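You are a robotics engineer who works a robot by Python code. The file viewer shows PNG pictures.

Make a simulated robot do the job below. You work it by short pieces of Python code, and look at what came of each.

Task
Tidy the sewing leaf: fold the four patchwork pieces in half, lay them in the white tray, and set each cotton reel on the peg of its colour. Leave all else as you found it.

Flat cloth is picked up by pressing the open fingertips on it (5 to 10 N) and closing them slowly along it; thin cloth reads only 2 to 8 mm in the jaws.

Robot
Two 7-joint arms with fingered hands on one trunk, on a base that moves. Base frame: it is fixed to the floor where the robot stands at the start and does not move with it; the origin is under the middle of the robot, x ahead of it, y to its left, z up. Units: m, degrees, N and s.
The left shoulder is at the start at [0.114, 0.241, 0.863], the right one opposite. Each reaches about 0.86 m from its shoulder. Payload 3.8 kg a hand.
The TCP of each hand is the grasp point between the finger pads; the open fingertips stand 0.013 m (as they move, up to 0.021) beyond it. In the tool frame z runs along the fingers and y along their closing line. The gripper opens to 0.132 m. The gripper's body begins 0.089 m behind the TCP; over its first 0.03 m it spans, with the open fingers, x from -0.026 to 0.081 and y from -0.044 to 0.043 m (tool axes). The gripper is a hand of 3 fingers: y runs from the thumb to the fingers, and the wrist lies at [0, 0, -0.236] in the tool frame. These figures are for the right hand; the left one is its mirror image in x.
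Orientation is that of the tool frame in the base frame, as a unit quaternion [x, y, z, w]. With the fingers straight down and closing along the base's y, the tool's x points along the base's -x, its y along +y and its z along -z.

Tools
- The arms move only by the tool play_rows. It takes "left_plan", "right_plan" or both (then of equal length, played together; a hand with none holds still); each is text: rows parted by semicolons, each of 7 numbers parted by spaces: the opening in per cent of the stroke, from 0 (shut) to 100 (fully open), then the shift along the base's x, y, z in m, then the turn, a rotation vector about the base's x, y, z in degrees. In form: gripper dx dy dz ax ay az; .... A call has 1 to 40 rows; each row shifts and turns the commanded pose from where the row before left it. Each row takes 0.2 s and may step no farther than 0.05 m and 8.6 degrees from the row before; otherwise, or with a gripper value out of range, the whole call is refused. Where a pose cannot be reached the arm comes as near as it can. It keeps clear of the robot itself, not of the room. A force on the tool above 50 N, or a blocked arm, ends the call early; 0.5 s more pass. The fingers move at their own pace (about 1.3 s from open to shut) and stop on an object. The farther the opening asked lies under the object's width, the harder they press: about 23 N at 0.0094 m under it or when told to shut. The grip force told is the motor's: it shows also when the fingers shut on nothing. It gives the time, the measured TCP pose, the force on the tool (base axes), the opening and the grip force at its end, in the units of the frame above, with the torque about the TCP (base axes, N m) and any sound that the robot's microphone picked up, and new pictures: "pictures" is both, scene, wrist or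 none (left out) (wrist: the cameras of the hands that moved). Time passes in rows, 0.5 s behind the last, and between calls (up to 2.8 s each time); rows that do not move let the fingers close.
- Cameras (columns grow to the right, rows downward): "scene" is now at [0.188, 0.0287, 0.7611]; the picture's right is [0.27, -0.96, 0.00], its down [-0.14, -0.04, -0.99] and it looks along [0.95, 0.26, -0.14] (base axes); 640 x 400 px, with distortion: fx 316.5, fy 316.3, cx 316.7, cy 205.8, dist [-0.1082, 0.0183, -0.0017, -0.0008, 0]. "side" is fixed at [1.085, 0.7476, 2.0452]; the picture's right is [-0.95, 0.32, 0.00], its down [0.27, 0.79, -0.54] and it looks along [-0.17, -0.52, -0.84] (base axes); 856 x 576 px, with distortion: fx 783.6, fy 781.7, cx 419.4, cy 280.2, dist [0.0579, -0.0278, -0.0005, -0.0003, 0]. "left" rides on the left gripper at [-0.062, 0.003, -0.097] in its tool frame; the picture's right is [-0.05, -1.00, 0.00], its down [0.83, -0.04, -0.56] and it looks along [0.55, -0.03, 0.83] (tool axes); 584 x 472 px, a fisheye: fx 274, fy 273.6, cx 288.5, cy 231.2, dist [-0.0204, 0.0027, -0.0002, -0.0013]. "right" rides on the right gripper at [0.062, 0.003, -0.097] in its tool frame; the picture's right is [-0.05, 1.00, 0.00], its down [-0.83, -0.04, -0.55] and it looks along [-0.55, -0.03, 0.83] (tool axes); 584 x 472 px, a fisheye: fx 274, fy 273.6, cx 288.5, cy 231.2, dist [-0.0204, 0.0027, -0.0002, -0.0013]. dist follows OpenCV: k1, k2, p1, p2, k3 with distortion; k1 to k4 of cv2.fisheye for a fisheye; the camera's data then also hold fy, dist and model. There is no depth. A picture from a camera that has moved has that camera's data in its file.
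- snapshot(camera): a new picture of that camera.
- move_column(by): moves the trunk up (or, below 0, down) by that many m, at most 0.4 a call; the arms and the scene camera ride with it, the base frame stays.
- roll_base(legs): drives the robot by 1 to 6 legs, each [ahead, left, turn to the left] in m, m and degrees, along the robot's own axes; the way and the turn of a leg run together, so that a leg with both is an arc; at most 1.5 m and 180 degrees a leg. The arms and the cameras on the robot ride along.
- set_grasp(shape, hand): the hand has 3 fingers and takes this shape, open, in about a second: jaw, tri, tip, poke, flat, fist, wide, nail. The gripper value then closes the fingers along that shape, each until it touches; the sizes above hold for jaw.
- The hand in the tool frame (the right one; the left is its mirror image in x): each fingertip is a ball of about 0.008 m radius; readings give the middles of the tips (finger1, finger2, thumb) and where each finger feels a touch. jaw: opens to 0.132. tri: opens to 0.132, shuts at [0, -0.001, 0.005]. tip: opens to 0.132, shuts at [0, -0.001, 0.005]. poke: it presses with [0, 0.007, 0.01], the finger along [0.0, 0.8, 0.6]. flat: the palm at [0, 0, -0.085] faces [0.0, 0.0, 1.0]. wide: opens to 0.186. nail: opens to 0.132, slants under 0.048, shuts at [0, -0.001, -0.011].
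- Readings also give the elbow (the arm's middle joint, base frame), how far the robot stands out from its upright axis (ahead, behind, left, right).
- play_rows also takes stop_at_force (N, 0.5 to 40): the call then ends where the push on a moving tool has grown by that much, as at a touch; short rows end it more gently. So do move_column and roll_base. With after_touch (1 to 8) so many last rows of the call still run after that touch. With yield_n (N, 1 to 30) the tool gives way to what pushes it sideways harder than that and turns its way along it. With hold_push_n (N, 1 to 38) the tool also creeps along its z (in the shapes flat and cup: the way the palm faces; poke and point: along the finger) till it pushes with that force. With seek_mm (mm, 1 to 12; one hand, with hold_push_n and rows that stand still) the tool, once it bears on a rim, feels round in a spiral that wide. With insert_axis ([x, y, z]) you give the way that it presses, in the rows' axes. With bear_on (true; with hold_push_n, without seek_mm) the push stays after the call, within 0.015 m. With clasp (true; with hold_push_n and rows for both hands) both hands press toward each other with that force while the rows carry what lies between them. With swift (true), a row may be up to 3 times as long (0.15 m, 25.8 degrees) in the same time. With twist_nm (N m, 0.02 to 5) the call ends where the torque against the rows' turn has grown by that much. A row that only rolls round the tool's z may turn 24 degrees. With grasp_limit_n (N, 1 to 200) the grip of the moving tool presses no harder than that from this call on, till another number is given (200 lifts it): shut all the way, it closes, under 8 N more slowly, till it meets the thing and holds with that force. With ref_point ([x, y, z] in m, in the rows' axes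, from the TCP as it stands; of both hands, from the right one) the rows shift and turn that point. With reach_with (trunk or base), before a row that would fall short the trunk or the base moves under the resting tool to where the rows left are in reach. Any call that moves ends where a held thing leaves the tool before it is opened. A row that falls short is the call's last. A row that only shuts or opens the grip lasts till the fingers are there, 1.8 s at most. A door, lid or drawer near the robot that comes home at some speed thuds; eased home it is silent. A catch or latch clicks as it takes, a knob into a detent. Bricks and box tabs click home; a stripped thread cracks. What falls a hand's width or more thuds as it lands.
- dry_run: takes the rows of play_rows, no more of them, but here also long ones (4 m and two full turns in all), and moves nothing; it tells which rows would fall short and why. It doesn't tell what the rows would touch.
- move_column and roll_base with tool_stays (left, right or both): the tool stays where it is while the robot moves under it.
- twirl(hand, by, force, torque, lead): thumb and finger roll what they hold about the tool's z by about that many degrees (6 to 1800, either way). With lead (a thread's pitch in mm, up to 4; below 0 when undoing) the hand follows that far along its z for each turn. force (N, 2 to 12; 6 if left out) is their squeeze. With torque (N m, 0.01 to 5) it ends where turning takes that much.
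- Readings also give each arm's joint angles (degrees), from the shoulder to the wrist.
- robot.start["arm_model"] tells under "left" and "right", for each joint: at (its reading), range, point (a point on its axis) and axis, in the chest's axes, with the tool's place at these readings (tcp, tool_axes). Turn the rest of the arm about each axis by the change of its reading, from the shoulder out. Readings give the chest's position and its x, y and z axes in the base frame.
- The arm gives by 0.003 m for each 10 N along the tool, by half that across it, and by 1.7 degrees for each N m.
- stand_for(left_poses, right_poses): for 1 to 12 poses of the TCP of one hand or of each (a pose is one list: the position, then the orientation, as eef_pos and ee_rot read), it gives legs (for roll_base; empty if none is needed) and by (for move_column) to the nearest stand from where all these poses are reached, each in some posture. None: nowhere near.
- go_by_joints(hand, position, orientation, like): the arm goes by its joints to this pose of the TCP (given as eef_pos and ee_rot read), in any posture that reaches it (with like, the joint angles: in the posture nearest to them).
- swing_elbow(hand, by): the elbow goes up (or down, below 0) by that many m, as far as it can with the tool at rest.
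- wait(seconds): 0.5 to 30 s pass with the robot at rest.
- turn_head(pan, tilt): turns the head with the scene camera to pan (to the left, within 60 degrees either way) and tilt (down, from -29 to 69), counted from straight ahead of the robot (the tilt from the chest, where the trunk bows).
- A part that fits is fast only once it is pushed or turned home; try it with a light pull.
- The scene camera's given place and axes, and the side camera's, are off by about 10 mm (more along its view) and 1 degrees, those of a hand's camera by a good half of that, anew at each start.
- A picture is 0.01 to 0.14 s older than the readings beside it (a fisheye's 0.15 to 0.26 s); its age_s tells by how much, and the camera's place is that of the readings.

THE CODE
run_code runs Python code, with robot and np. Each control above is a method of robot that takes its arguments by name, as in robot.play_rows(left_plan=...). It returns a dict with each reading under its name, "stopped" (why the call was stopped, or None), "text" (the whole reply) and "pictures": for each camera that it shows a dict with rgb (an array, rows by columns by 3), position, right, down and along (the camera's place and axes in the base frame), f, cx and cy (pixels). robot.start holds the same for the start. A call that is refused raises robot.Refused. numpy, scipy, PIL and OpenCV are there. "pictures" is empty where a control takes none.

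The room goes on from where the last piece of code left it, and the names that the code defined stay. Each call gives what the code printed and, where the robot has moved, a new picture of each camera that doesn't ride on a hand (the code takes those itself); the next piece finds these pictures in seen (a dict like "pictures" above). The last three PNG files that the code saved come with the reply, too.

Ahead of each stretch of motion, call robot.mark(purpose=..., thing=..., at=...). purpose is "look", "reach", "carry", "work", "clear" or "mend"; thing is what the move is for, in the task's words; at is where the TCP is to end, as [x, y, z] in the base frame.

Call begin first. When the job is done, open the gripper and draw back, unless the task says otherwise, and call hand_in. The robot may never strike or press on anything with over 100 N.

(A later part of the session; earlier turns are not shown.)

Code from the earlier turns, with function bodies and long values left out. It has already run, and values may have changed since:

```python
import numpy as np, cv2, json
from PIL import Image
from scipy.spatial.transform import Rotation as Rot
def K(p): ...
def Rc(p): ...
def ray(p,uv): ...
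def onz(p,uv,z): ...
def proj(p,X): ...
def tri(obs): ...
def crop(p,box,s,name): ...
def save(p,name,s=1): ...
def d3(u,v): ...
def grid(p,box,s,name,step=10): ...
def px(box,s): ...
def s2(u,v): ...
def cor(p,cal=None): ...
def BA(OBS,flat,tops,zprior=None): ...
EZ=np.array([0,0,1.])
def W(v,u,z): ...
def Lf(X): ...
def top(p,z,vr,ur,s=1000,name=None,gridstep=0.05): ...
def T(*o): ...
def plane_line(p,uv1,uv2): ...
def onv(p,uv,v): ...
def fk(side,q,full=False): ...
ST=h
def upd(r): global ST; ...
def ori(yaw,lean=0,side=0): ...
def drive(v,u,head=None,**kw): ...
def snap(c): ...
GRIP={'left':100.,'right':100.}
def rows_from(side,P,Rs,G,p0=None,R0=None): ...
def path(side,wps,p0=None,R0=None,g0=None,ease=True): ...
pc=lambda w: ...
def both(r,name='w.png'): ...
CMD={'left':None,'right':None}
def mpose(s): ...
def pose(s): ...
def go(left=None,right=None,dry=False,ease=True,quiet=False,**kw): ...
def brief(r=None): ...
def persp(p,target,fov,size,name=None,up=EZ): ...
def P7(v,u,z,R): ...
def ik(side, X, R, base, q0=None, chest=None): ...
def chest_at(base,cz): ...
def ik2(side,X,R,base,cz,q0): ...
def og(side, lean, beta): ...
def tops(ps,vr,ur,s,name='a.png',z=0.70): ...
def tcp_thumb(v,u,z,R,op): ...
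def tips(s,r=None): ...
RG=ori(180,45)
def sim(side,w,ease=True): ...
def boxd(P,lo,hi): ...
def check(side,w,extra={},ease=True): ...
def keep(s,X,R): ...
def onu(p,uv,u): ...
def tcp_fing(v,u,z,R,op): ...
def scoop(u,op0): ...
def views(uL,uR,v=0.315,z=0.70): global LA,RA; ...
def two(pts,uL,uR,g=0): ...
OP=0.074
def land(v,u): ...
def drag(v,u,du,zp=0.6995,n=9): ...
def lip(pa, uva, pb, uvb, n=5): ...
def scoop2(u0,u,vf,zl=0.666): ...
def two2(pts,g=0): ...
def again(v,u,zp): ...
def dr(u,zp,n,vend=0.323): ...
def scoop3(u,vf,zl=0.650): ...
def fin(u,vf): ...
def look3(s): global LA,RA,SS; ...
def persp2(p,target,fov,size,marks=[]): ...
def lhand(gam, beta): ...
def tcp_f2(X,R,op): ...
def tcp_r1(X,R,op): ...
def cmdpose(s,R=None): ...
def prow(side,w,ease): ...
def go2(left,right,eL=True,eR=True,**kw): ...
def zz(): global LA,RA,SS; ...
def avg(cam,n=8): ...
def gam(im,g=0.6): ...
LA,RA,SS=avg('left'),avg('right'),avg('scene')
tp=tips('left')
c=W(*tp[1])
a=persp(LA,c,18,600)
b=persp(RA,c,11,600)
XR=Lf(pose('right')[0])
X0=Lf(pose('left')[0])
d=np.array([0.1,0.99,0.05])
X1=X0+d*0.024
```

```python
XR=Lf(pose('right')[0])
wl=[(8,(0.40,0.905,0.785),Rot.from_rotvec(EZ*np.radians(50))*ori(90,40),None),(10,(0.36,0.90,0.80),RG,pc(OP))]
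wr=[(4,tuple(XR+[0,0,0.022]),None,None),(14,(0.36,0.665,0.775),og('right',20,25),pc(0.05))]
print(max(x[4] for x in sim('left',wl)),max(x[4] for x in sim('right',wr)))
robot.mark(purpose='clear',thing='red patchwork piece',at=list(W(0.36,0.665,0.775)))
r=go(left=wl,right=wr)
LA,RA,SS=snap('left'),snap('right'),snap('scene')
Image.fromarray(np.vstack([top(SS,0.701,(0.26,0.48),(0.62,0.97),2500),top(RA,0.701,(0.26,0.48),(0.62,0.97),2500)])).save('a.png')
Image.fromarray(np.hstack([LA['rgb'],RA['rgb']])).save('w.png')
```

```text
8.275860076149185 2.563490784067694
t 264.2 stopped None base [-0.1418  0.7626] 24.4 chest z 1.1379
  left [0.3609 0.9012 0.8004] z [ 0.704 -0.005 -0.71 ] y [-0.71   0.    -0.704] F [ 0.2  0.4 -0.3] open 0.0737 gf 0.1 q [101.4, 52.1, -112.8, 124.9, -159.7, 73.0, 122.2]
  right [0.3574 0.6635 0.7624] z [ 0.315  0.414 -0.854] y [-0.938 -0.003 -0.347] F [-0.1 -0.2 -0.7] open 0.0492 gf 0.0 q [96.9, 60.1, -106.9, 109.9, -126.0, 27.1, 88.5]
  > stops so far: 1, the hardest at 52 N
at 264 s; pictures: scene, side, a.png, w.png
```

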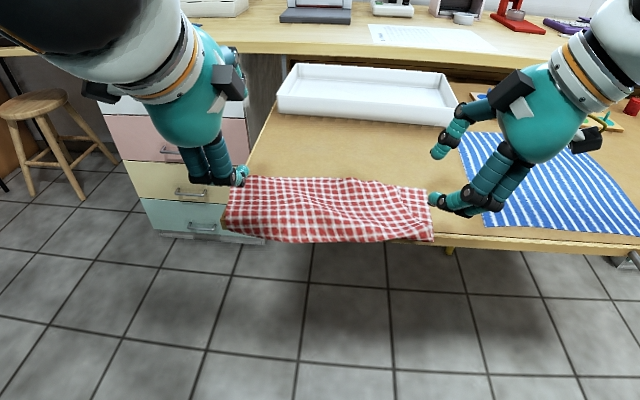

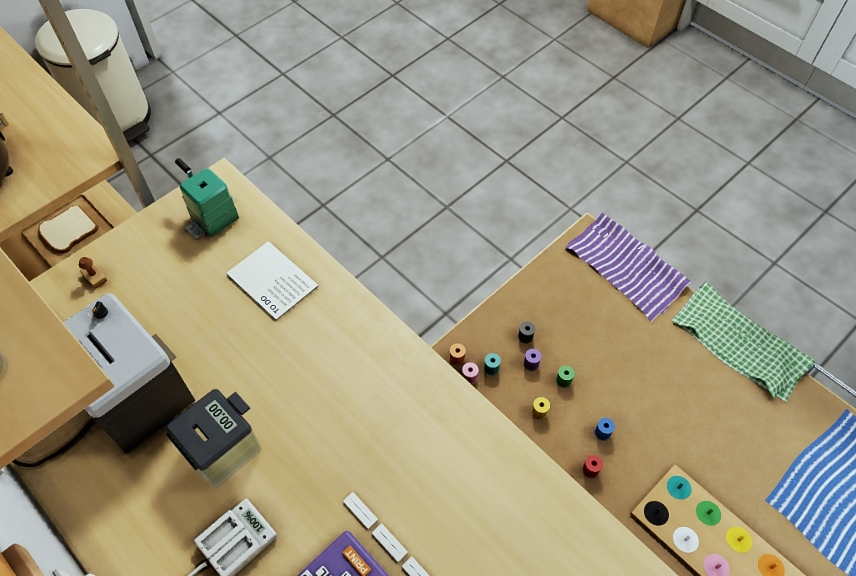

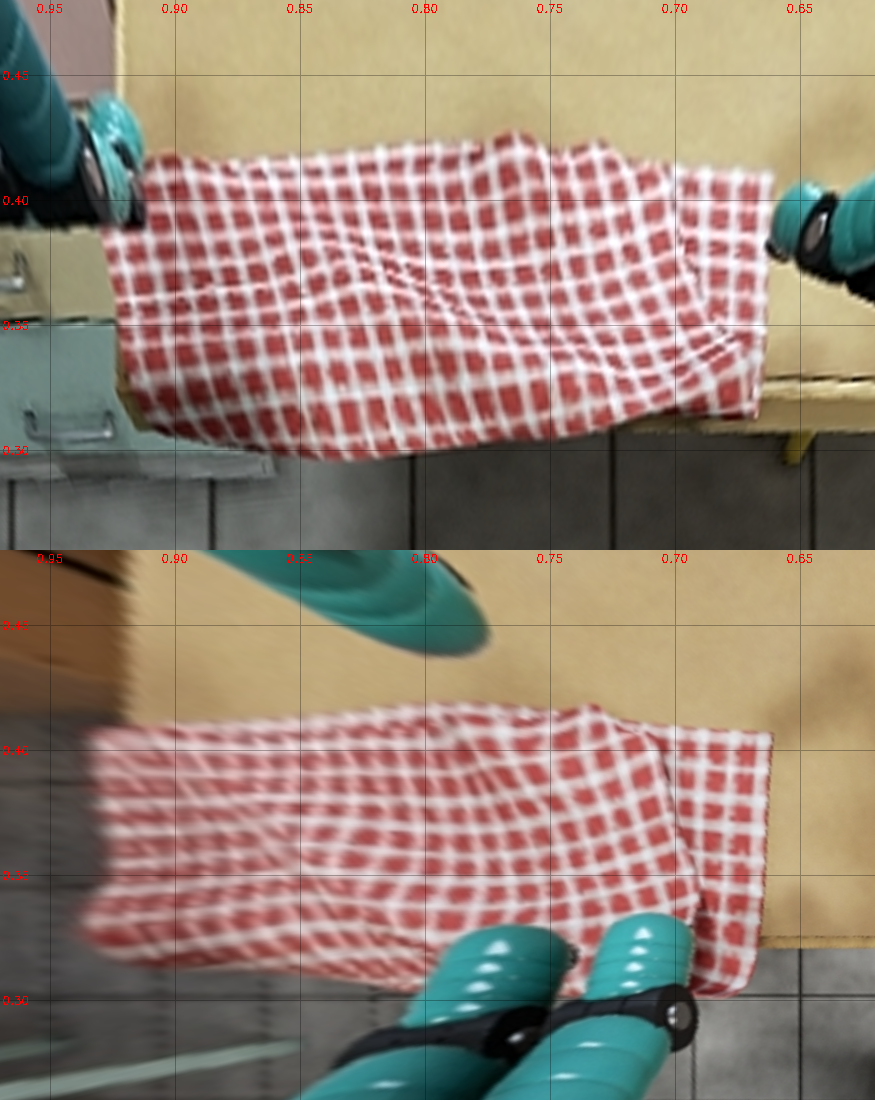

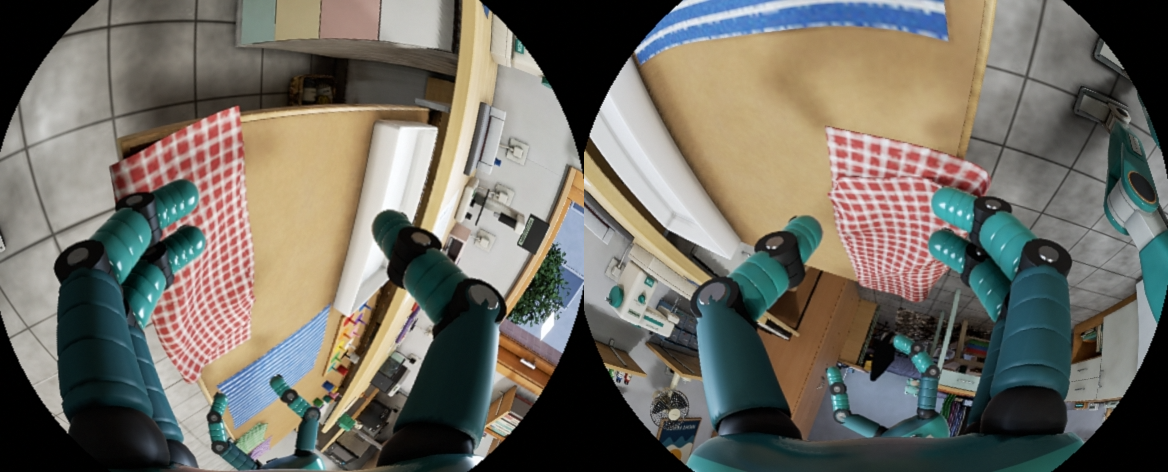

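```python
def go(left=None,right=None,dry=False,ease=True,quiet=False,**kw):
    pl={};gg={};end={}
    for s,w in (('left',left),('right',right)):
        if w is not None:
            pl[s+'_plan'],gg[s]=path(s,w,ease=ease if not isinstance(ease,dict) else ease[s])
            p,R=pose(s)
            for n,X,Ri,g in w:
                if X is not None: p=W(*X)
                if Ri is not None: R=Ri
            end[s]=(p,R)
    if dry:
        r=robot.dry_run(**pl); print('DRY',r['text'].split('\nleft fingertips')[0].split('\nright fingertips')[0][:900]); return r
    r=upd(robot.play_rows(**pl,**kw)); GRIP.update(gg)
    for s in end:
        ok=r['stopped'] is None and 'hold_push_n' not in kw and 'yield_n' not in kw and 'short' not in r['text'] and np.linalg.norm(mpose(s)[0]-end[s][0])<0.015
        CMD[s]=end[s] if ok else None
    for k,p in r['pictures'].items(): p['cam']=k
    if not quiet: brief()
    return r
CMD['right']=None
o2=0.112
wr=[(8,tcp_thumb(0.372,0.722,0.795,RG,o2),RG,pc(o2)),(7,tcp_thumb(0.378,0.728,0.716,RG,o2),RG,None),(5,tcp_thumb(0.378,0.728,0.701,RG,o2),RG,None),(1,None,None,None)]
check('right',wr); go(right=wr,dry=True)
for p,R,op,_,_ in sim('right',wr)[::2]: print(Lf(p+R.apply([[0.012,op/2+0.008,0.005],[0,-op/2-0.0085,0.004]])).round(3).tolist())
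```

```text
right rows 21 max step 0.015 6.4 {('thumb', 'leaf'): (-0.0064, 19)}
DRY every row is in reach
[[0.325, 0.657, 0.74], [0.392, 0.667, 0.772]]
[[0.311, 0.672, 0.732], [0.388, 0.681, 0.779]]
[[0.296, 0.692, 0.721], [0.379, 0.701, 0.787]]
[[0.285, 0.707, 0.709], [0.371, 0.718, 0.794]]
[[0.282, 0.711, 0.698], [0.372, 0.723, 0.79]]
[[0.284, 0.714, 0.674], [0.374, 0.726, 0.765]]
[[0.287, 0.715, 0.644], [0.377, 0.727, 0.736]]
[[0.288, 0.716, 0.625], [0.378, 0.728, 0.716]]
[[0.288, 0.716, 0.616], [0.378, 0.728, 0.708]]
[[0.288, 0.716, 0.61], [0.378, 0.728, 0.702]]
[[0.288, 0.716, 0.61], [0.378, 0.728, 0.701]]
at 264 s; pictures: scene, side
```

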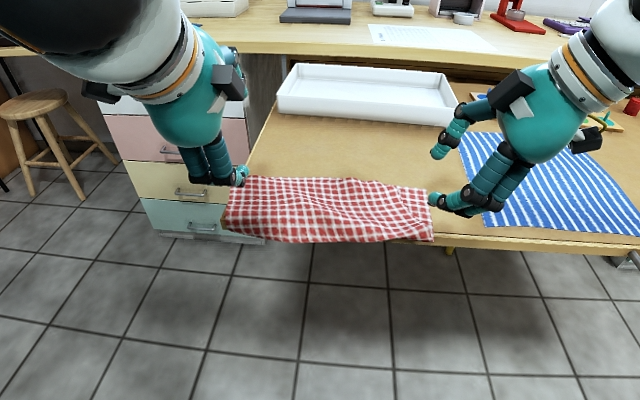

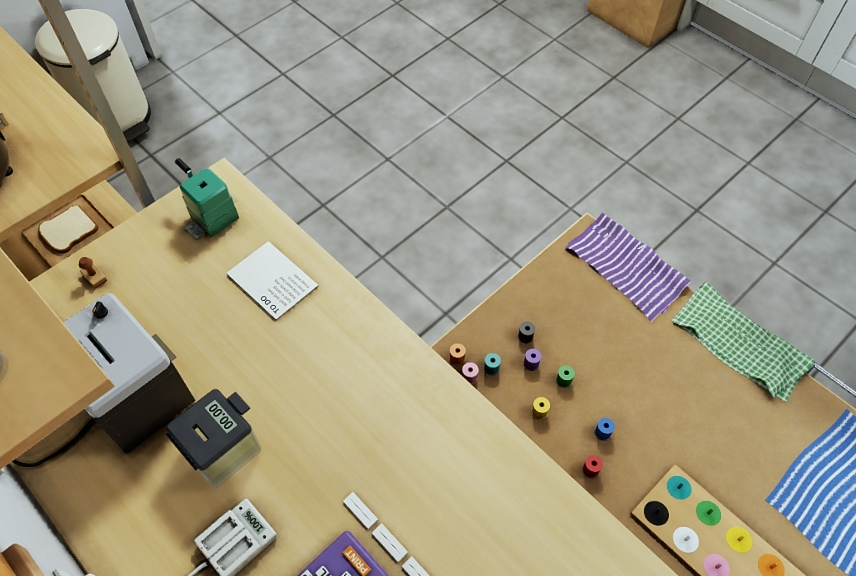

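```python
wr=[(8,tcp_thumb(0.372,0.718,0.795,RG,o2),RG,pc(o2)),(7,tcp_thumb(0.382,0.722,0.716,RG,o2),RG,None),(5,tcp_thumb(0.382,0.722,0.700,RG,o2),RG,None),(2,None,None,None)]
robot.mark(purpose='mend',thing='red patchwork piece',at=list(W(*tcp_thumb(0.382,0.69,0.70,RG,o2))))
r=go(right=wr,quiet=True); F=Lf(ST['right_mean force']); print(F,tips('right')[2])
if F[2]>3:
    r=go(right=[(10,tcp_thumb(0.380,0.686,0.700,RG,o2),RG,None),(1,None,None,None)]); print(tips('right')[2])
LA,RA,SS=snap('left'),snap('right'),snap('scene')
Image.fromarray(np.vstack([top(SS,0.701,(0.26,0.48),(0.62,0.97),2500),top(LA,0.701,(0.26,0.48),(0.62,0.97),2500)])).save('a.png')
Image.fromarray(np.hstack([LA['rgb'],RA['rgb']])).save('w.png')
```

```text
[-0.6722  0.647   6.69  ] [0.3837 0.7231 0.7077]
t 271.3 stopped None base [-0.1419  0.7626] 24.4 chest z 1.1374
  left [0.3606 0.9003 0.7999] z [ 0.704 -0.008 -0.71 ] y [-0.71  -0.001 -0.704] F [ 0.8  1.1 -0.2] open 0.0738 gf 0.0 q [102.2, 51.8, -113.7, 124.9, -159.6, 72.8, 123.0]
  right [0.3335 0.6893 0.6632] z [ 0.722  0.009 -0.692] y [-0.692 -0.002 -0.722] F [ 0.7  3.2 11.4] open 0.1107 gf 0.1 q [97.1, 23.0, -130.1, 103.8, -164.8, 73.3, 145.8]
  > stops so far: 1, the hardest at 52 N
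[0.3814 0.6892 0.7069]
at 272 s; pictures: scene, side, a.png, w.png
```

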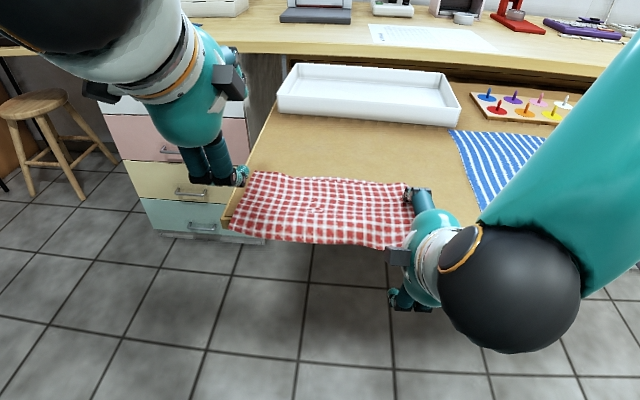

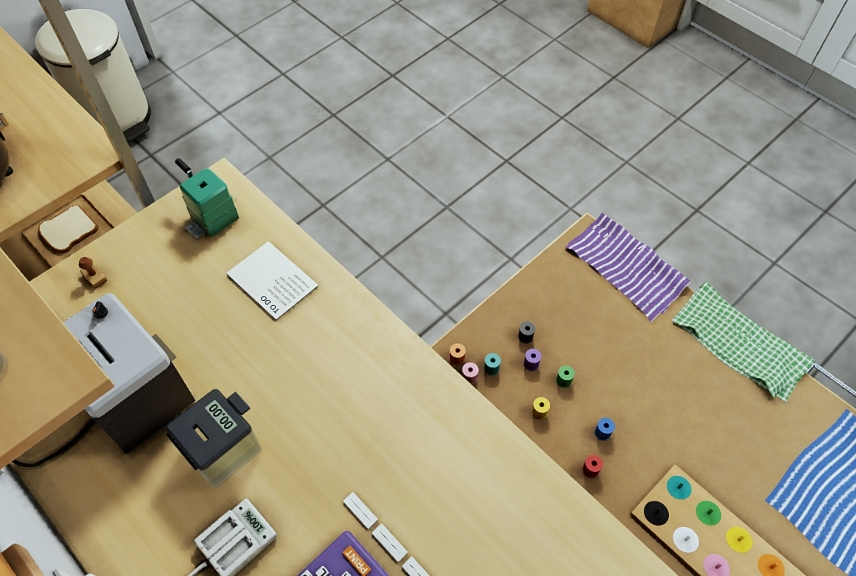

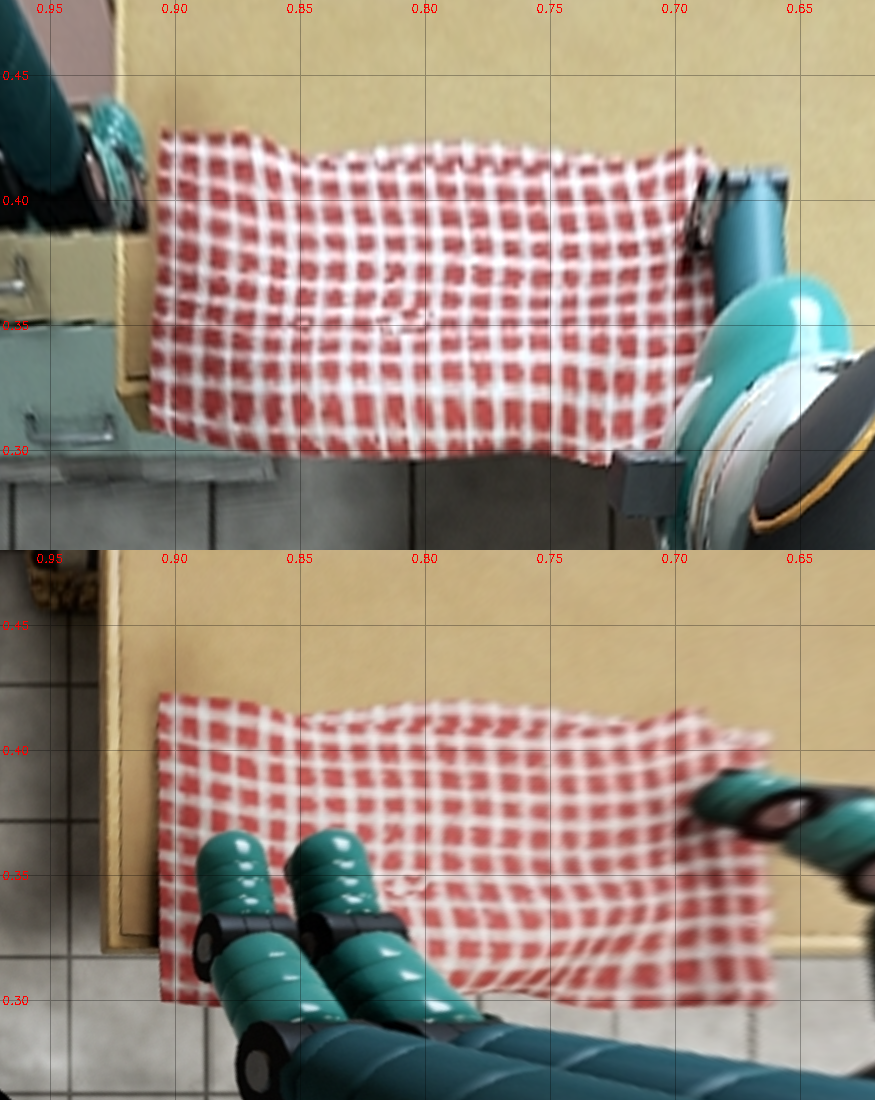

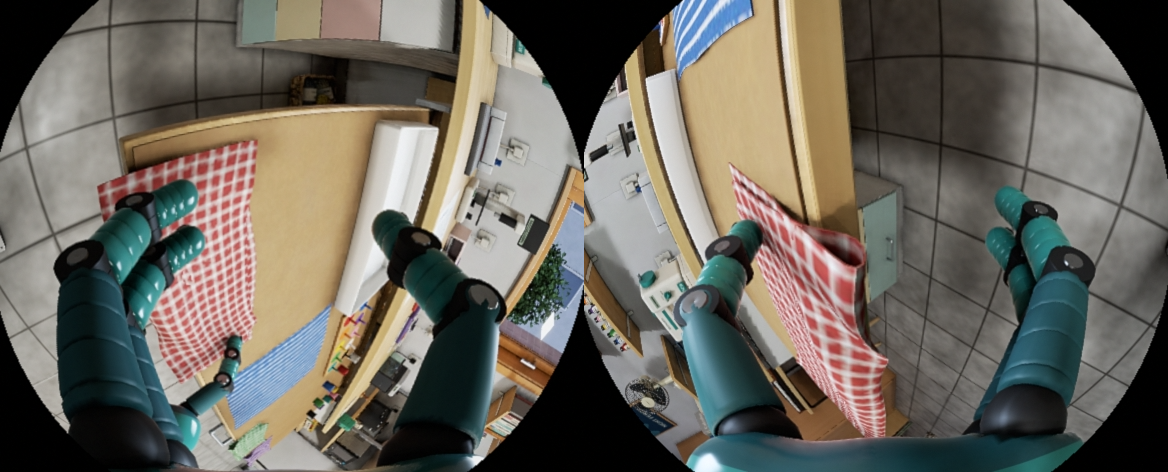

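```python
OB=0.12
wr=[(3,tcp_thumb(0.378,0.686,0.722,RG,o2),RG,None),(11,tcp_thumb(0.360,0.655,0.835,RG,OB),RG,pc(OB))]
wl=[(14,tcp_thumb(0.360,0.825,0.835,RG,OB),RG,pc(OB))]
robot.mark(purpose='clear',thing='red patchwork piece',at=list(W(*wr[-1][1])))
upd(robot.set_grasp(shape='jaw',hand='left')); GRIP['left']=100
r=go(left=wl,right=wr,quiet=True,pictures='wrist')
LA,RA=snap('left'),snap('right')
a=np.vstack([top(LA,0.701,(0.26,0.48),(0.62,0.97),2500),top(RA,0.701,(0.26,0.48),(0.62,0.97),2500)]); Image.fromarray(a).save('b.png')
robot.mark(purpose='reach',thing='blue patchwork piece',at=list(W(*tcp_thumb(0.36,0.39,0.835,RG,OB))))
r=drive(-0.142,0.498); CMD.update(left=None,right=None); brief()
LA,RA,SS=snap('left'),snap('right'),snap('scene')
tops([SS,LA,RA],(0.26,0.66),(0.28,0.70),1400,'a.png',z=0.698)
```

```text
t 278.5 stopped None base [-0.1446  0.4969] 24.8 chest z 1.1372
  left [0.3102 0.5581 0.7892] z [ 0.703 -0.001 -0.711] y [-0.711 -0.004 -0.703] F [-0.4  0.1 -0.3] open 0.1208 gf 0.1 q [99.7, 36.9, -109.6, 125.5, -156.1, 87.1, 128.4]
  right [0.3087 0.387  0.7892] z [ 0.706  0.005 -0.708] y [-0.708  0.004 -0.706] F [ 0.6 -0.9 -0.3] open 0.1185 gf 0.1 q [112.0, 37.8, -127.0, 130.2, -158.2, 79.6, 143.2]
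  > stops so far: 1, the hardest at 52 N
at 279 s; pictures: scene, side, b.png, a.png
```

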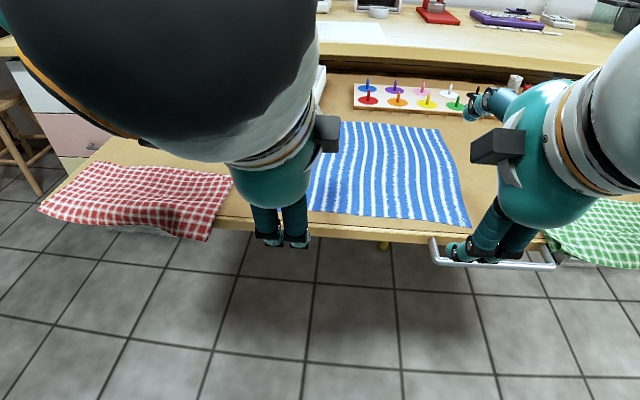

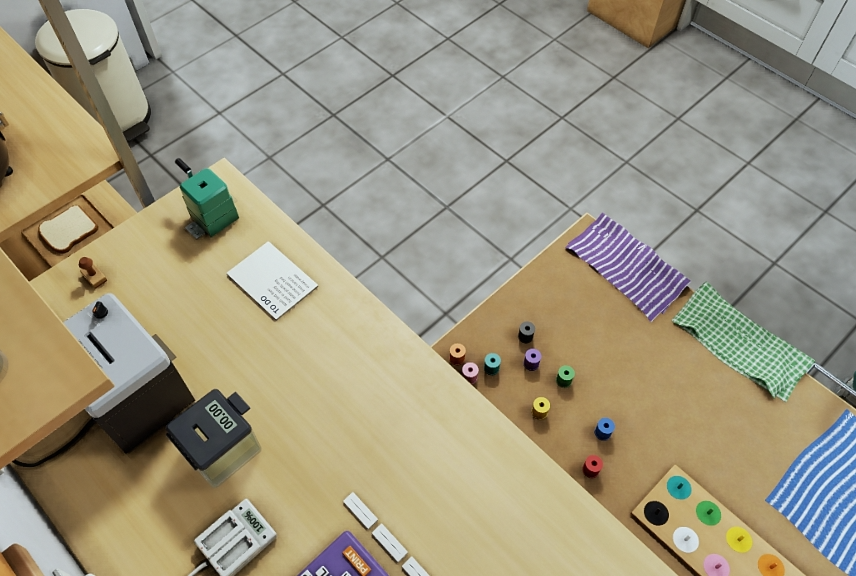

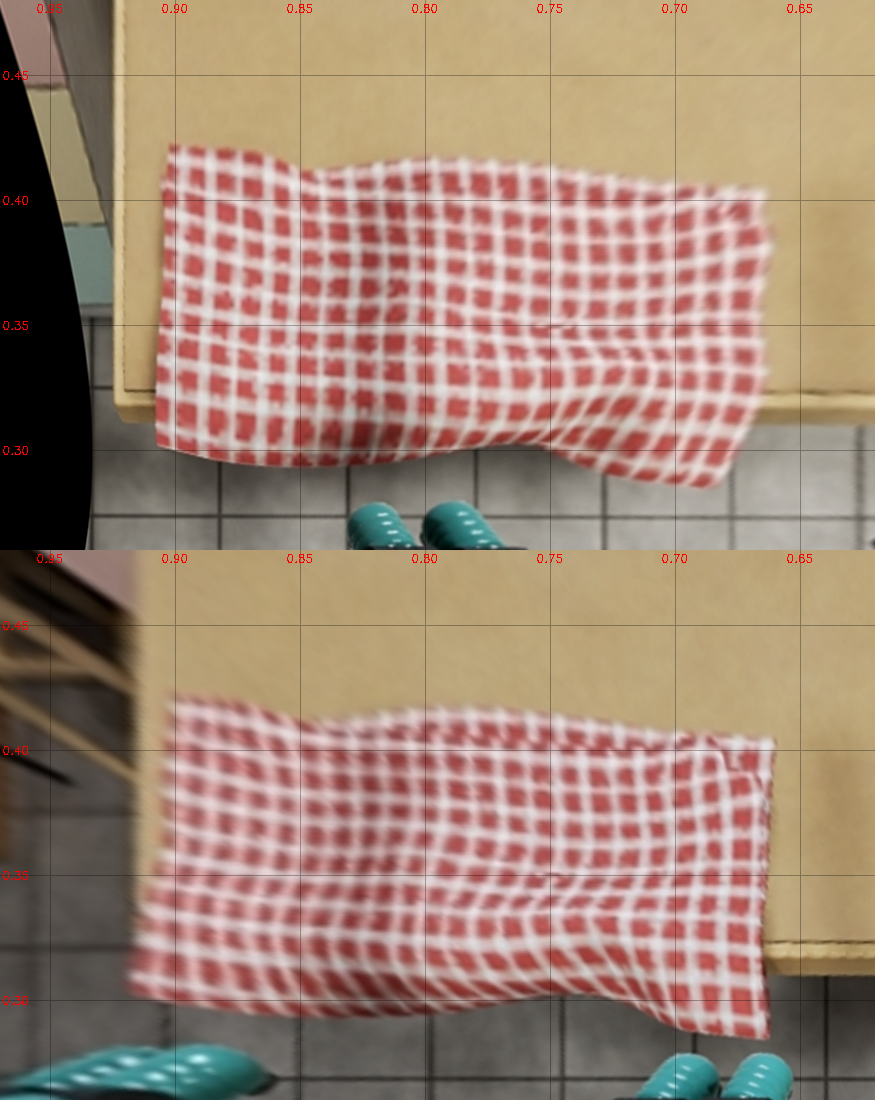

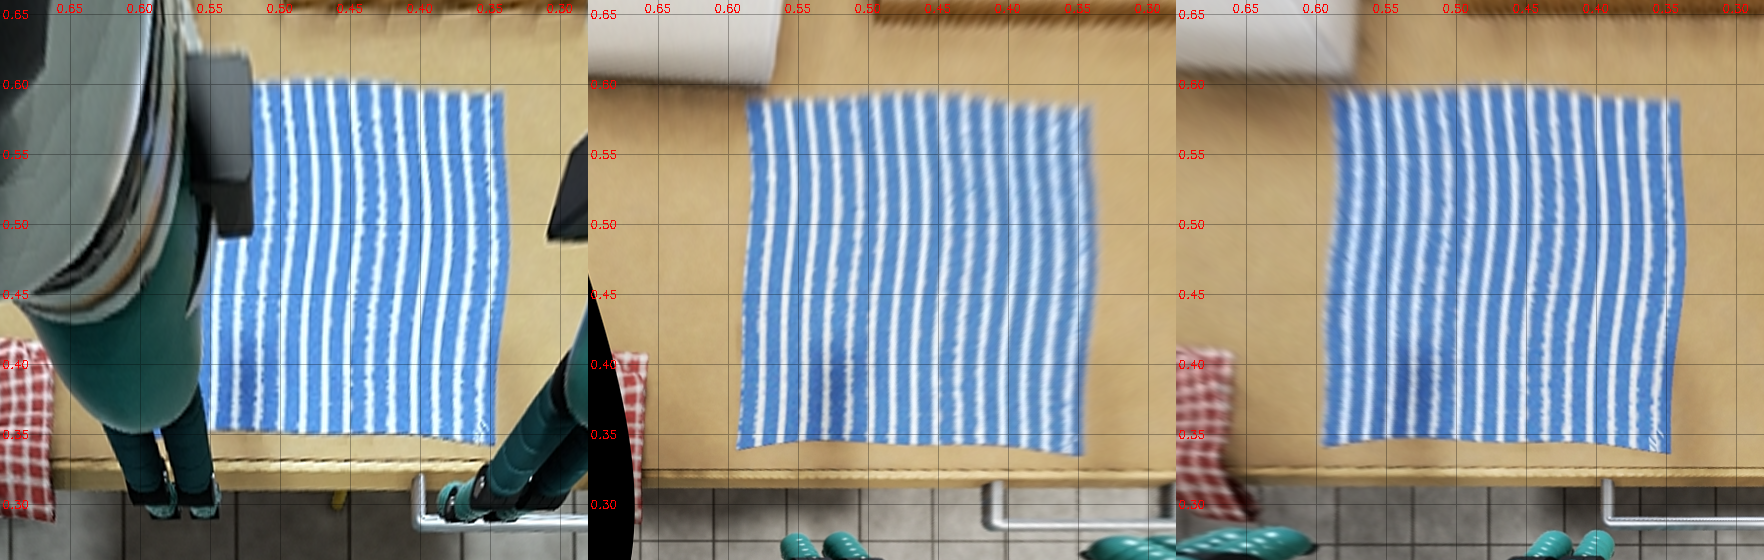

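```python
OB=0.126
def landB(v,u,zp=0.698): return [(5,tcp_thumb(0.358,u,0.785,RG,OB),RG,pc(OB)),(7,tcp_thumb(v,u,0.714,RG,OB),RG,None),(5,tcp_thumb(v,u,zp,RG,OB),RG,None),(2,None,None,None)]
wl,wr=landB(0.372,0.558),landB(0.371,0.388)
hb={'h2':((0.282,0.245,0.68),(0.32,0.412,0.697))}
check('left',wl); check('right',wr,hb); go(left=wl,right=wr,dry=True)
```

```text
left rows 19 max step 0.014 0.1 {('thumb', 'leaf'): (-0.008, 15)}
right rows 19 max step 0.014 0.1 {('fing', 'handle'): (0.0137, 3), ('fing', 'h2'): (0.0157, 3), ('thumb', 'leaf'): (-0.008, 15), ('thumb', 'handle'): (0.0197, 18), ('thumb', 'h2'): (0.0197, 18)}
DRY every row is in reach
at 279 s; pictures: scene, side
```

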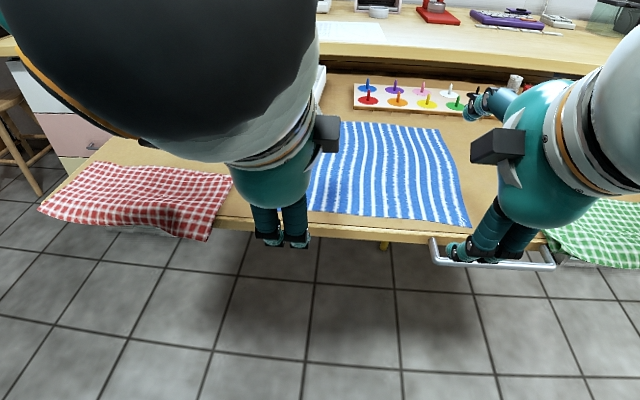

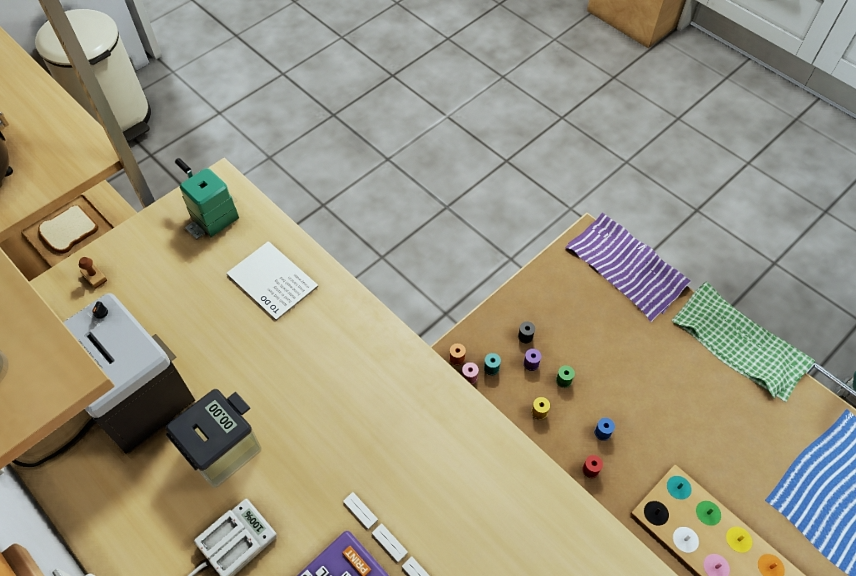

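```python
wl,wr=landB(0.382,0.558),landB(0.381,0.388)
robot.mark(purpose='reach',thing='blue patchwork piece',at=list(W(*wr[-2][1])))
r=go(left=wl,right=wr,quiet=True)
FL,FR=Lf(ST['left_mean force']),Lf(ST['right_mean force']); print(FL,FR,tips('left')[2],tips('right')[2])
zl,zr=[0.698-np.clip((9-F[2])/1500,-0.002,0.004) for F in (FL,FR)]; print(zl,zr)
def drB(v,u,zp): return [(2,tcp_thumb(v,u,zp,RG,OB),RG,None),(16,tcp_thumb(0.329,u+0.054,zp,RG,OB),RG,None),(1,None,None,None)]
if min(FL[2],FR[2])>2:
    wl,wr=drB(0.382,0.558,zl),drB(0.381,0.388,zr)
    robot.mark(purpose='work',thing='blue patchwork piece',at=list(W(*wr[1][1])))
    r=go(left=wl,right=wr); print(tips('left')[2],tips('right')[2])
LA,RA,SS=snap('left'),snap('right'),snap('scene')
tops([SS],(0.24,0.62),(0.30,0.72),1800,'b.png',z=0.698); views(0.61,0.44)
```

```text
[-2.594   1.4459  7.01  ] [-3.0783  0.3589  6.76  ] [0.3832 0.5592 0.7066] [0.3817 0.3925 0.7073]
0.6966733333333333 0.6965066666666666
t 286.7 stopped None base [-0.1445  0.4973] 24.8 chest z 1.1352
  left [0.2813 0.6082 0.6563] z [ 0.73  -0.007 -0.684] y [-0.683  0.012 -0.73 ] F [ 6.3 -7.1 14.7] open 0.1255 gf 0.1 q [103.3, 12.8, -146.8, 111.7, -164.4, 78.7, 167.2]
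  right [0.2807 0.44   0.6554] z [ 0.729 -0.009 -0.685] y [-0.684  0.014 -0.729] F [ 6.4 -6.9 13.9] open 0.124 gf 0.2 q [95.5, 16.4, -130.9, 106.9, -162.1, 82.9, 150.9]
  > left_touch: [-, -, [-0.0001, -0.0659, 0.0096]]
  > right_touch: [-, -, [-0.0002, -0.0666, 0.0098]]
  > stops so far: 1, the hardest at 52 N
[0.3344 0.6068 0.7067] [0.3337 0.4392 0.7063]
at 287 s; pictures: scene, side, b.png, a.png
```

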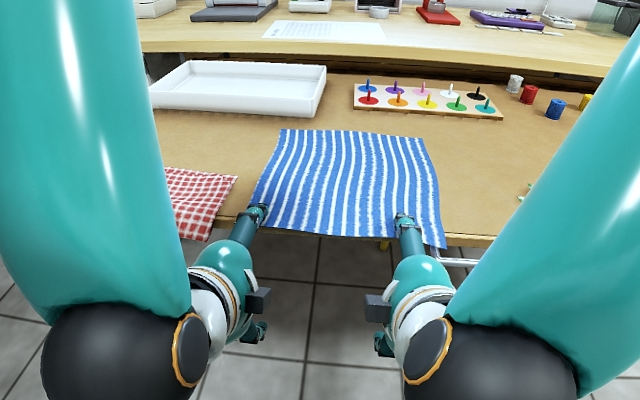

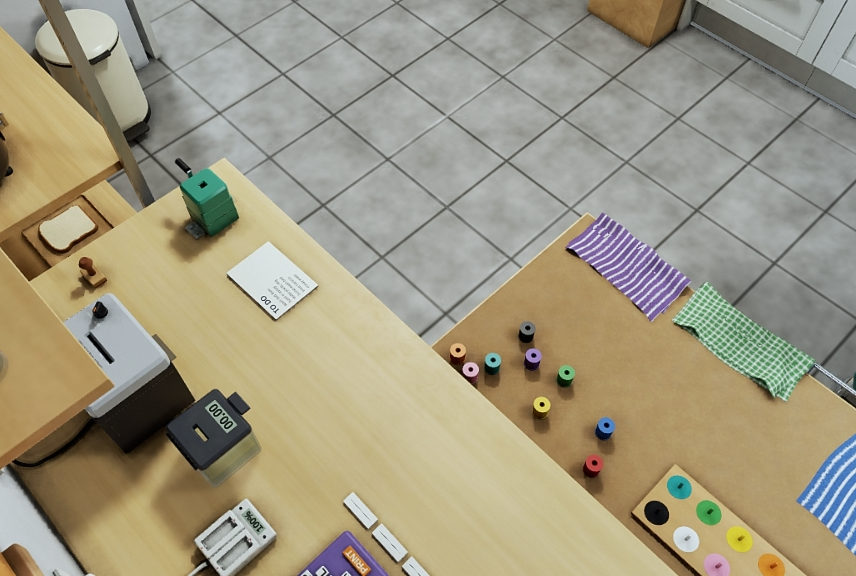

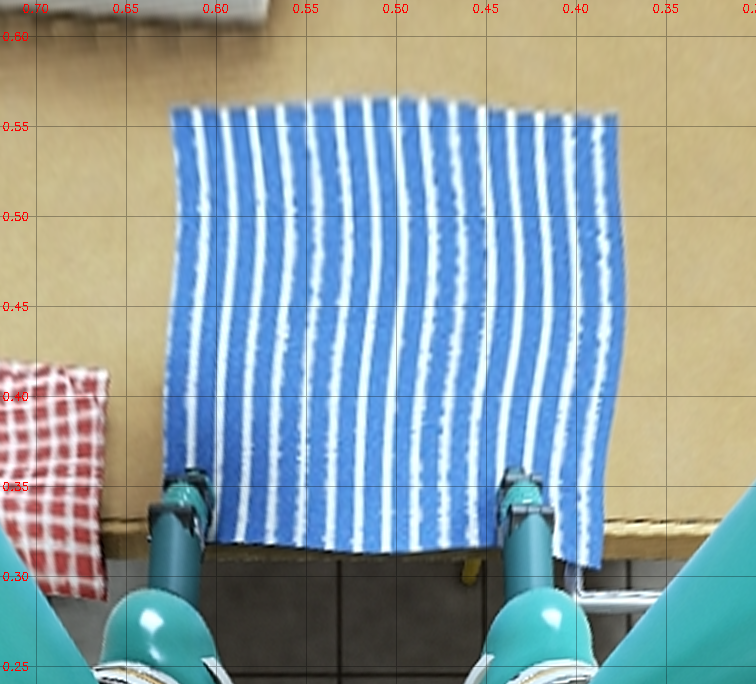

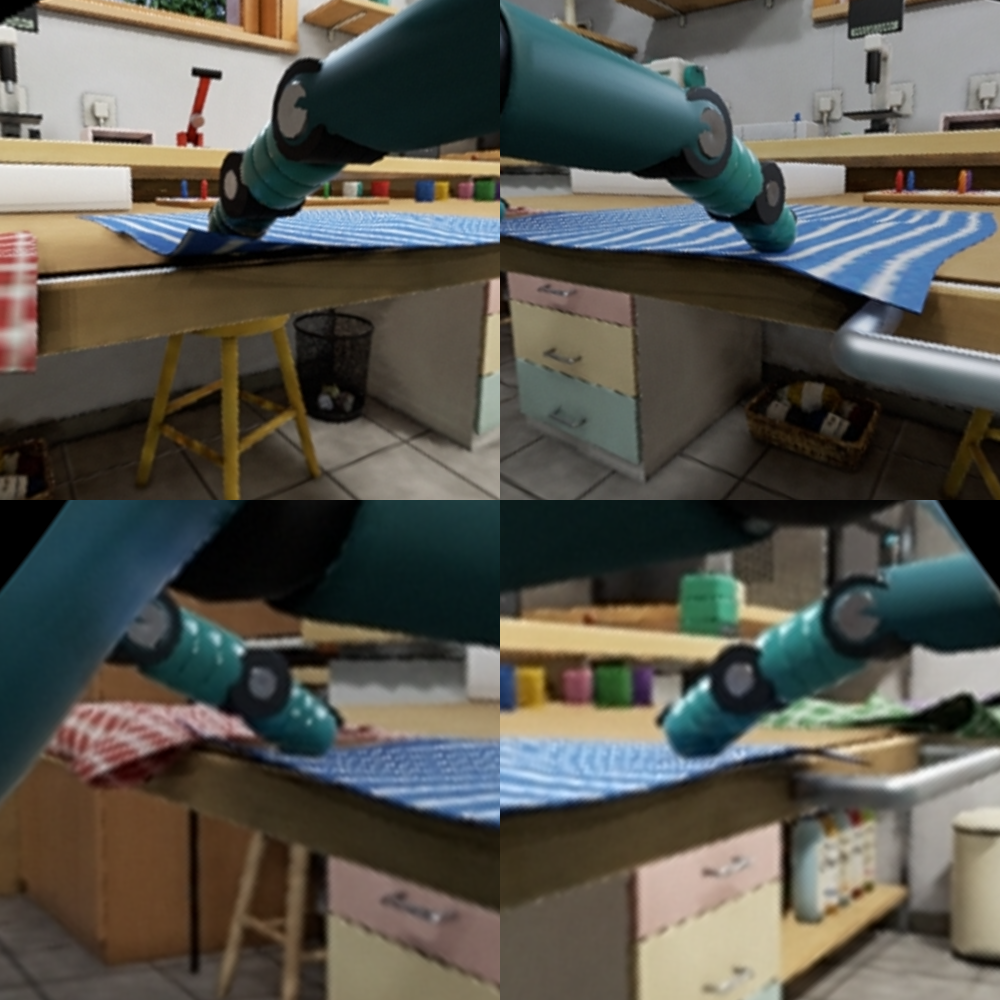

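```python
OB2=0.10
def stroke(u0,u1,v1=0.364,zp=0.6985): return [(3,tcp_thumb(0.334,u0,0.714,RG,OB),RG,None),(4,tcp_thumb(v1,u1,0.714,RG,OB2),RG,pc(OB2)),(4,tcp_thumb(v1,u1,zp,RG,OB2),RG,None),(1,None,None,None),(12,tcp_thumb(0.327,u1+0.006,zp+0.001,RG,OB2),RG,None),(3,tcp_thumb(0.330,u1+0.004,0.714,RG,OB2),RG,None)]
wl,wr=stroke(0.607,0.600),stroke(0.440,0.438)
check('right',wr,hb); go(left=wl,right=wr,dry=True)
robot.mark(purpose='work',thing='blue patchwork piece',at=list(W(*wr[-1][1])))
r=go(left=wl,right=wr); print(tips('left')[2],tips('right')[2])
LA,RA,SS=snap('left'),snap('right'),snap('scene')
tops([SS],(0.24,0.62),(0.30,0.72),1800,'b.png',z=0.698); views(0.605,0.44)
```

```text
right rows 27 max step 0.014 0.0 {('thumb', 'leaf'): (-0.008, 10)}
DRY every row is in reach
t 292.6 stopped None base [-0.1446  0.4973] 24.8 chest z 1.1362
  left [0.2845 0.6051 0.6758] z [ 0.708 -0.002 -0.706] y [-0.706 -0.    -0.708] F [-0.   0.2 -0.3] open 0.0946 gf 0.0 q [104.1, 19.1, -141.1, 115.3, -164.0, 78.2, 160.4]
  right [0.2856 0.4437 0.6753] z [ 0.708 -0.003 -0.706] y [-0.706 -0.003 -0.708] F [0.3 0.5 1.1] open 0.0962 gf 0.0 q [98.6, 18.8, -128.9, 110.4, -160.1, 81.4, 148.3]
  > stops so far: 1, the hardest at 52 N
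[0.3204 0.6054 0.7044] [0.3229 0.4437 0.7058]
at 293 s; pictures: scene, side, b.png, a.png
```

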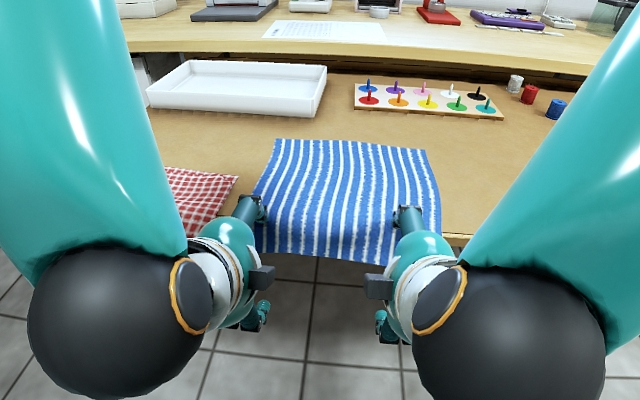

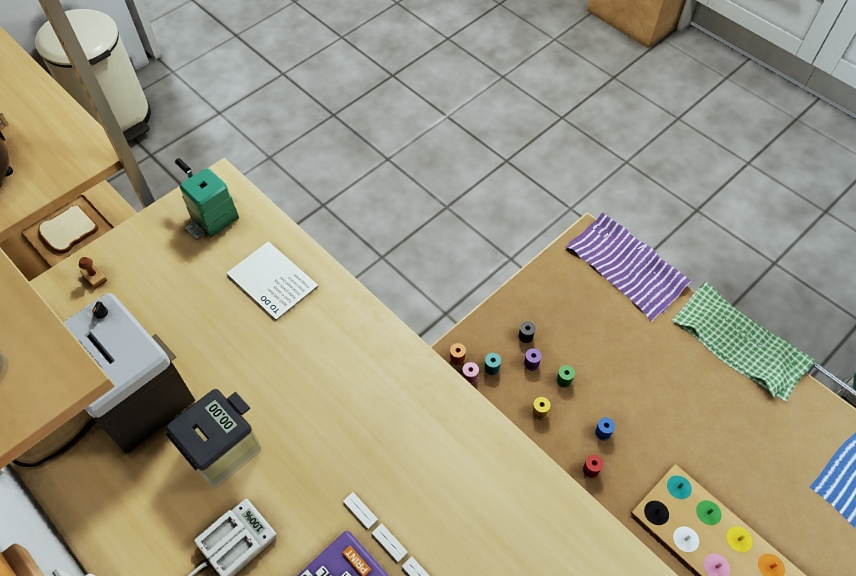

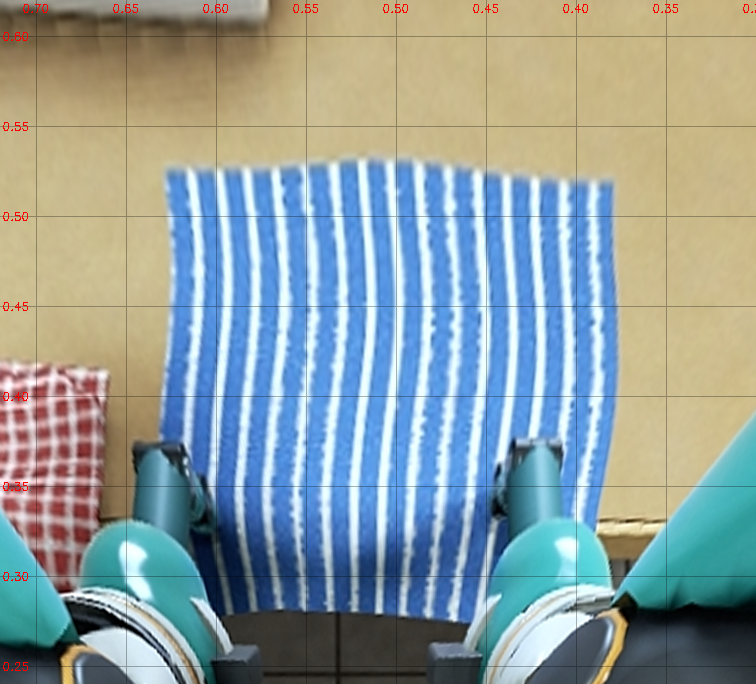

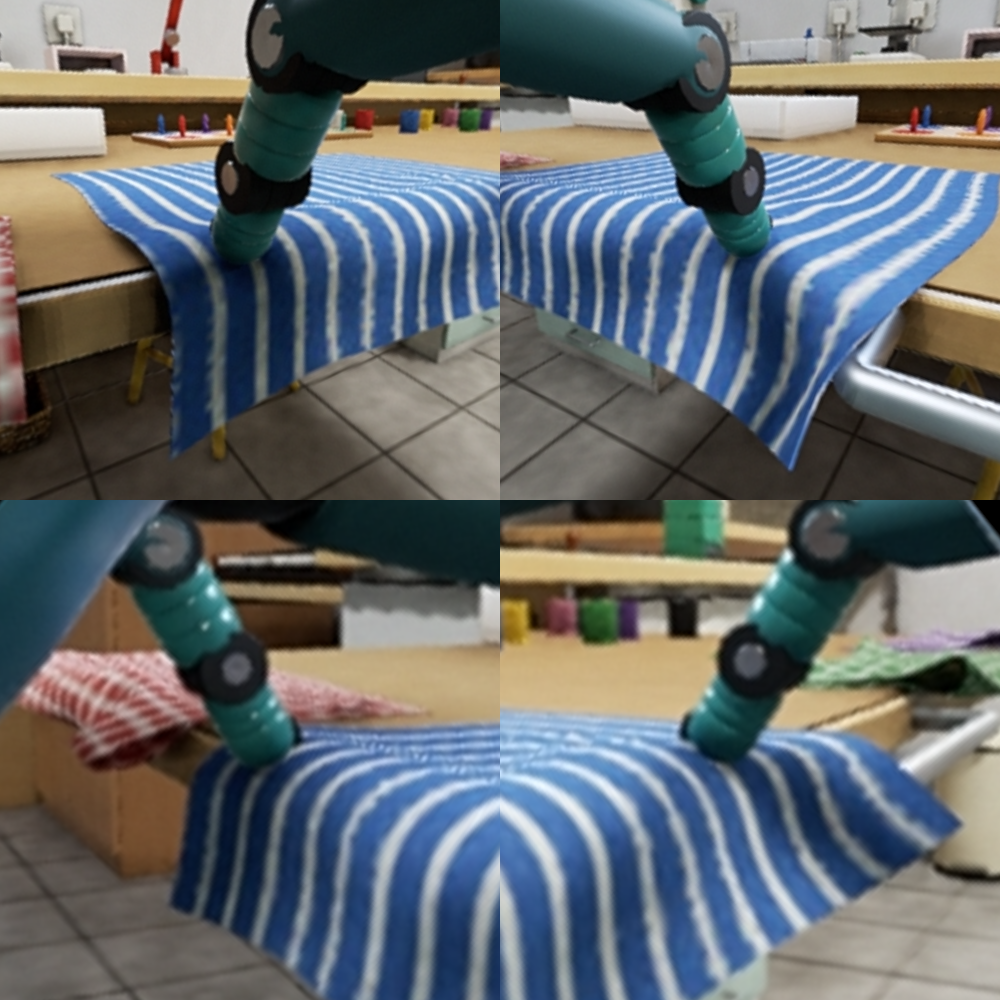

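```python
print(ST['left_fingertips'],ST['right_fingertips']); print(tips('left'),tips('right'))
Image.fromarray(np.hstack([LA['rgb'],RA['rgb']])).resize((1752,708),Image.LANCZOS).save('w.png')
```

```text
[[-0.0121, 0.0582, 0.0045], [0.0114, 0.0576, 0.0052], [-0.0003, -0.0456, 0.0052]] [[0.0118, 0.0584, 0.0048], [-0.0122, 0.0583, 0.0051], [0.0001, -0.0479, 0.0048]]
[[0.2466 0.6172 0.6314]
 [0.2475 0.5937 0.6314]
 [0.3204 0.6054 0.7044]] [[0.2478 0.4317 0.6306]
 [0.2481 0.4557 0.6304]
 [0.3229 0.4437 0.7058]]
at 293 s; pictures: w.png
```

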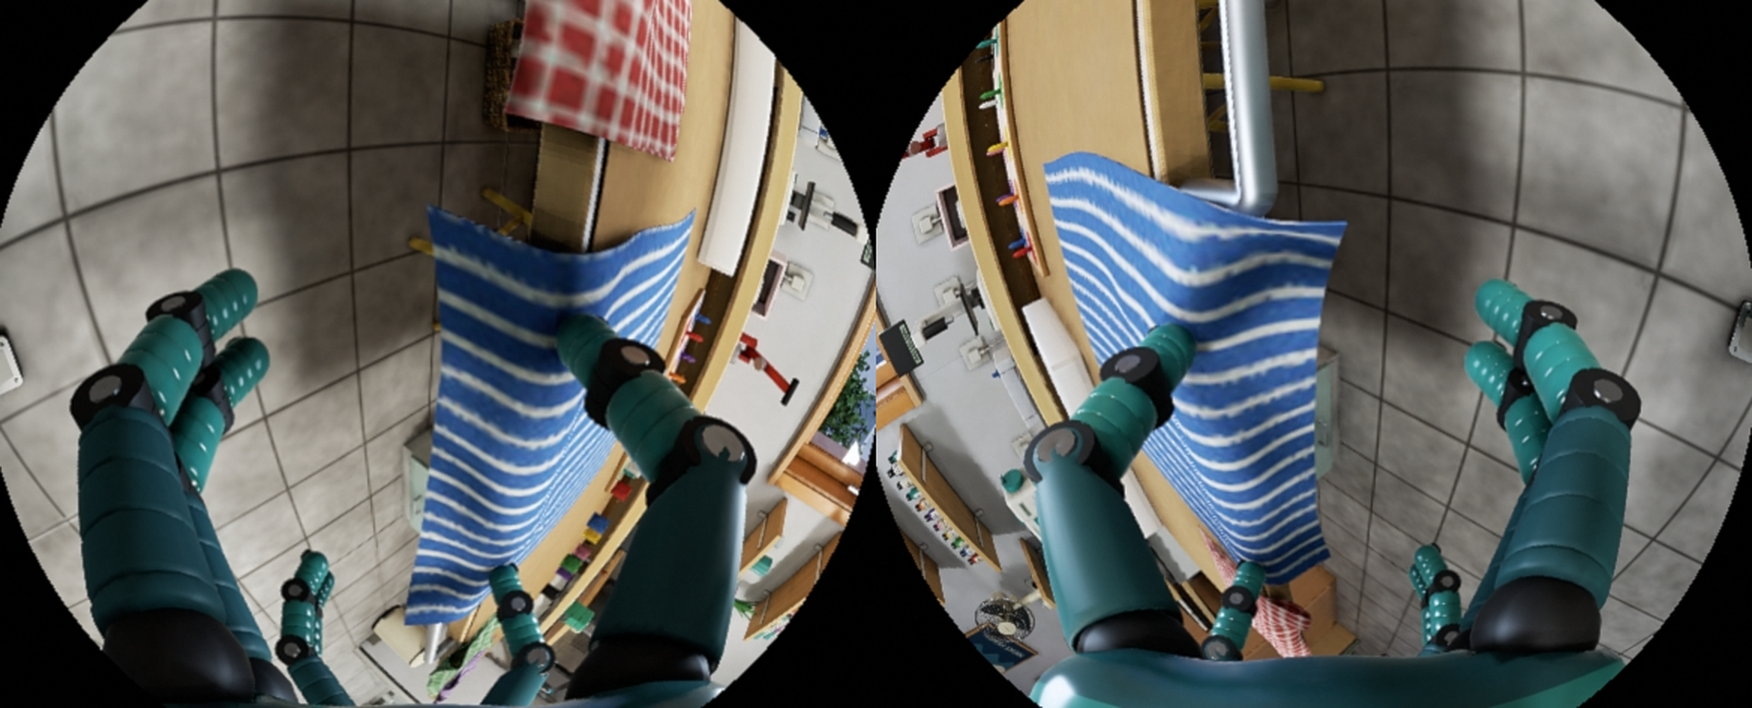

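```python
print(T((LA,(142.7,68.7)),(RA,(151.3,186))),T((LA,(135,208)),(RA,(157,74))))
eL=np.array([(428,206),(436,260),(441,320),(439,380),(433,440),(427,520),(415,580),(405,624)])/3
eR=(np.array([(1347,222),(1328,270),(1318,340),(1316,400),(1315,480),(1322,530),(1330,558)])-[876,0])/3
lip(LA,eL[1:-1],RA,eR)
print('handle',Lf(onz(cor(RA),[(1262-876)/3,208/3],0.6875)))
```

```text
(array([0.2707, 0.5411, 0.7127]), [array([175.1, 312.6]), array([119.8, 210.6])]) (array([0.2511, 0.4903, 0.6697]), [array([105.3, 179.9]), array([192.3, 251.9])])
[145.3333  86.6667] [0.3274 0.6586 0.3598] 261.2
[147.     106.6667] [0.3177 0.6332 0.3938] 260.9
[146.3333 126.6667] [0.3053 0.613  0.4251] 262.7
[144.3333 146.6667] [0.2922 0.5968 0.4533] 266.1
[142.3333 173.3333] [0.2773 0.5793 0.4853] 270.8
[138.3333 193.3333] [0.2644 0.5702 0.5082] 277.0
handle [[0.4458 0.3517 0.6875]]
at 293 s; pictures: none, as the robot has not moved
```

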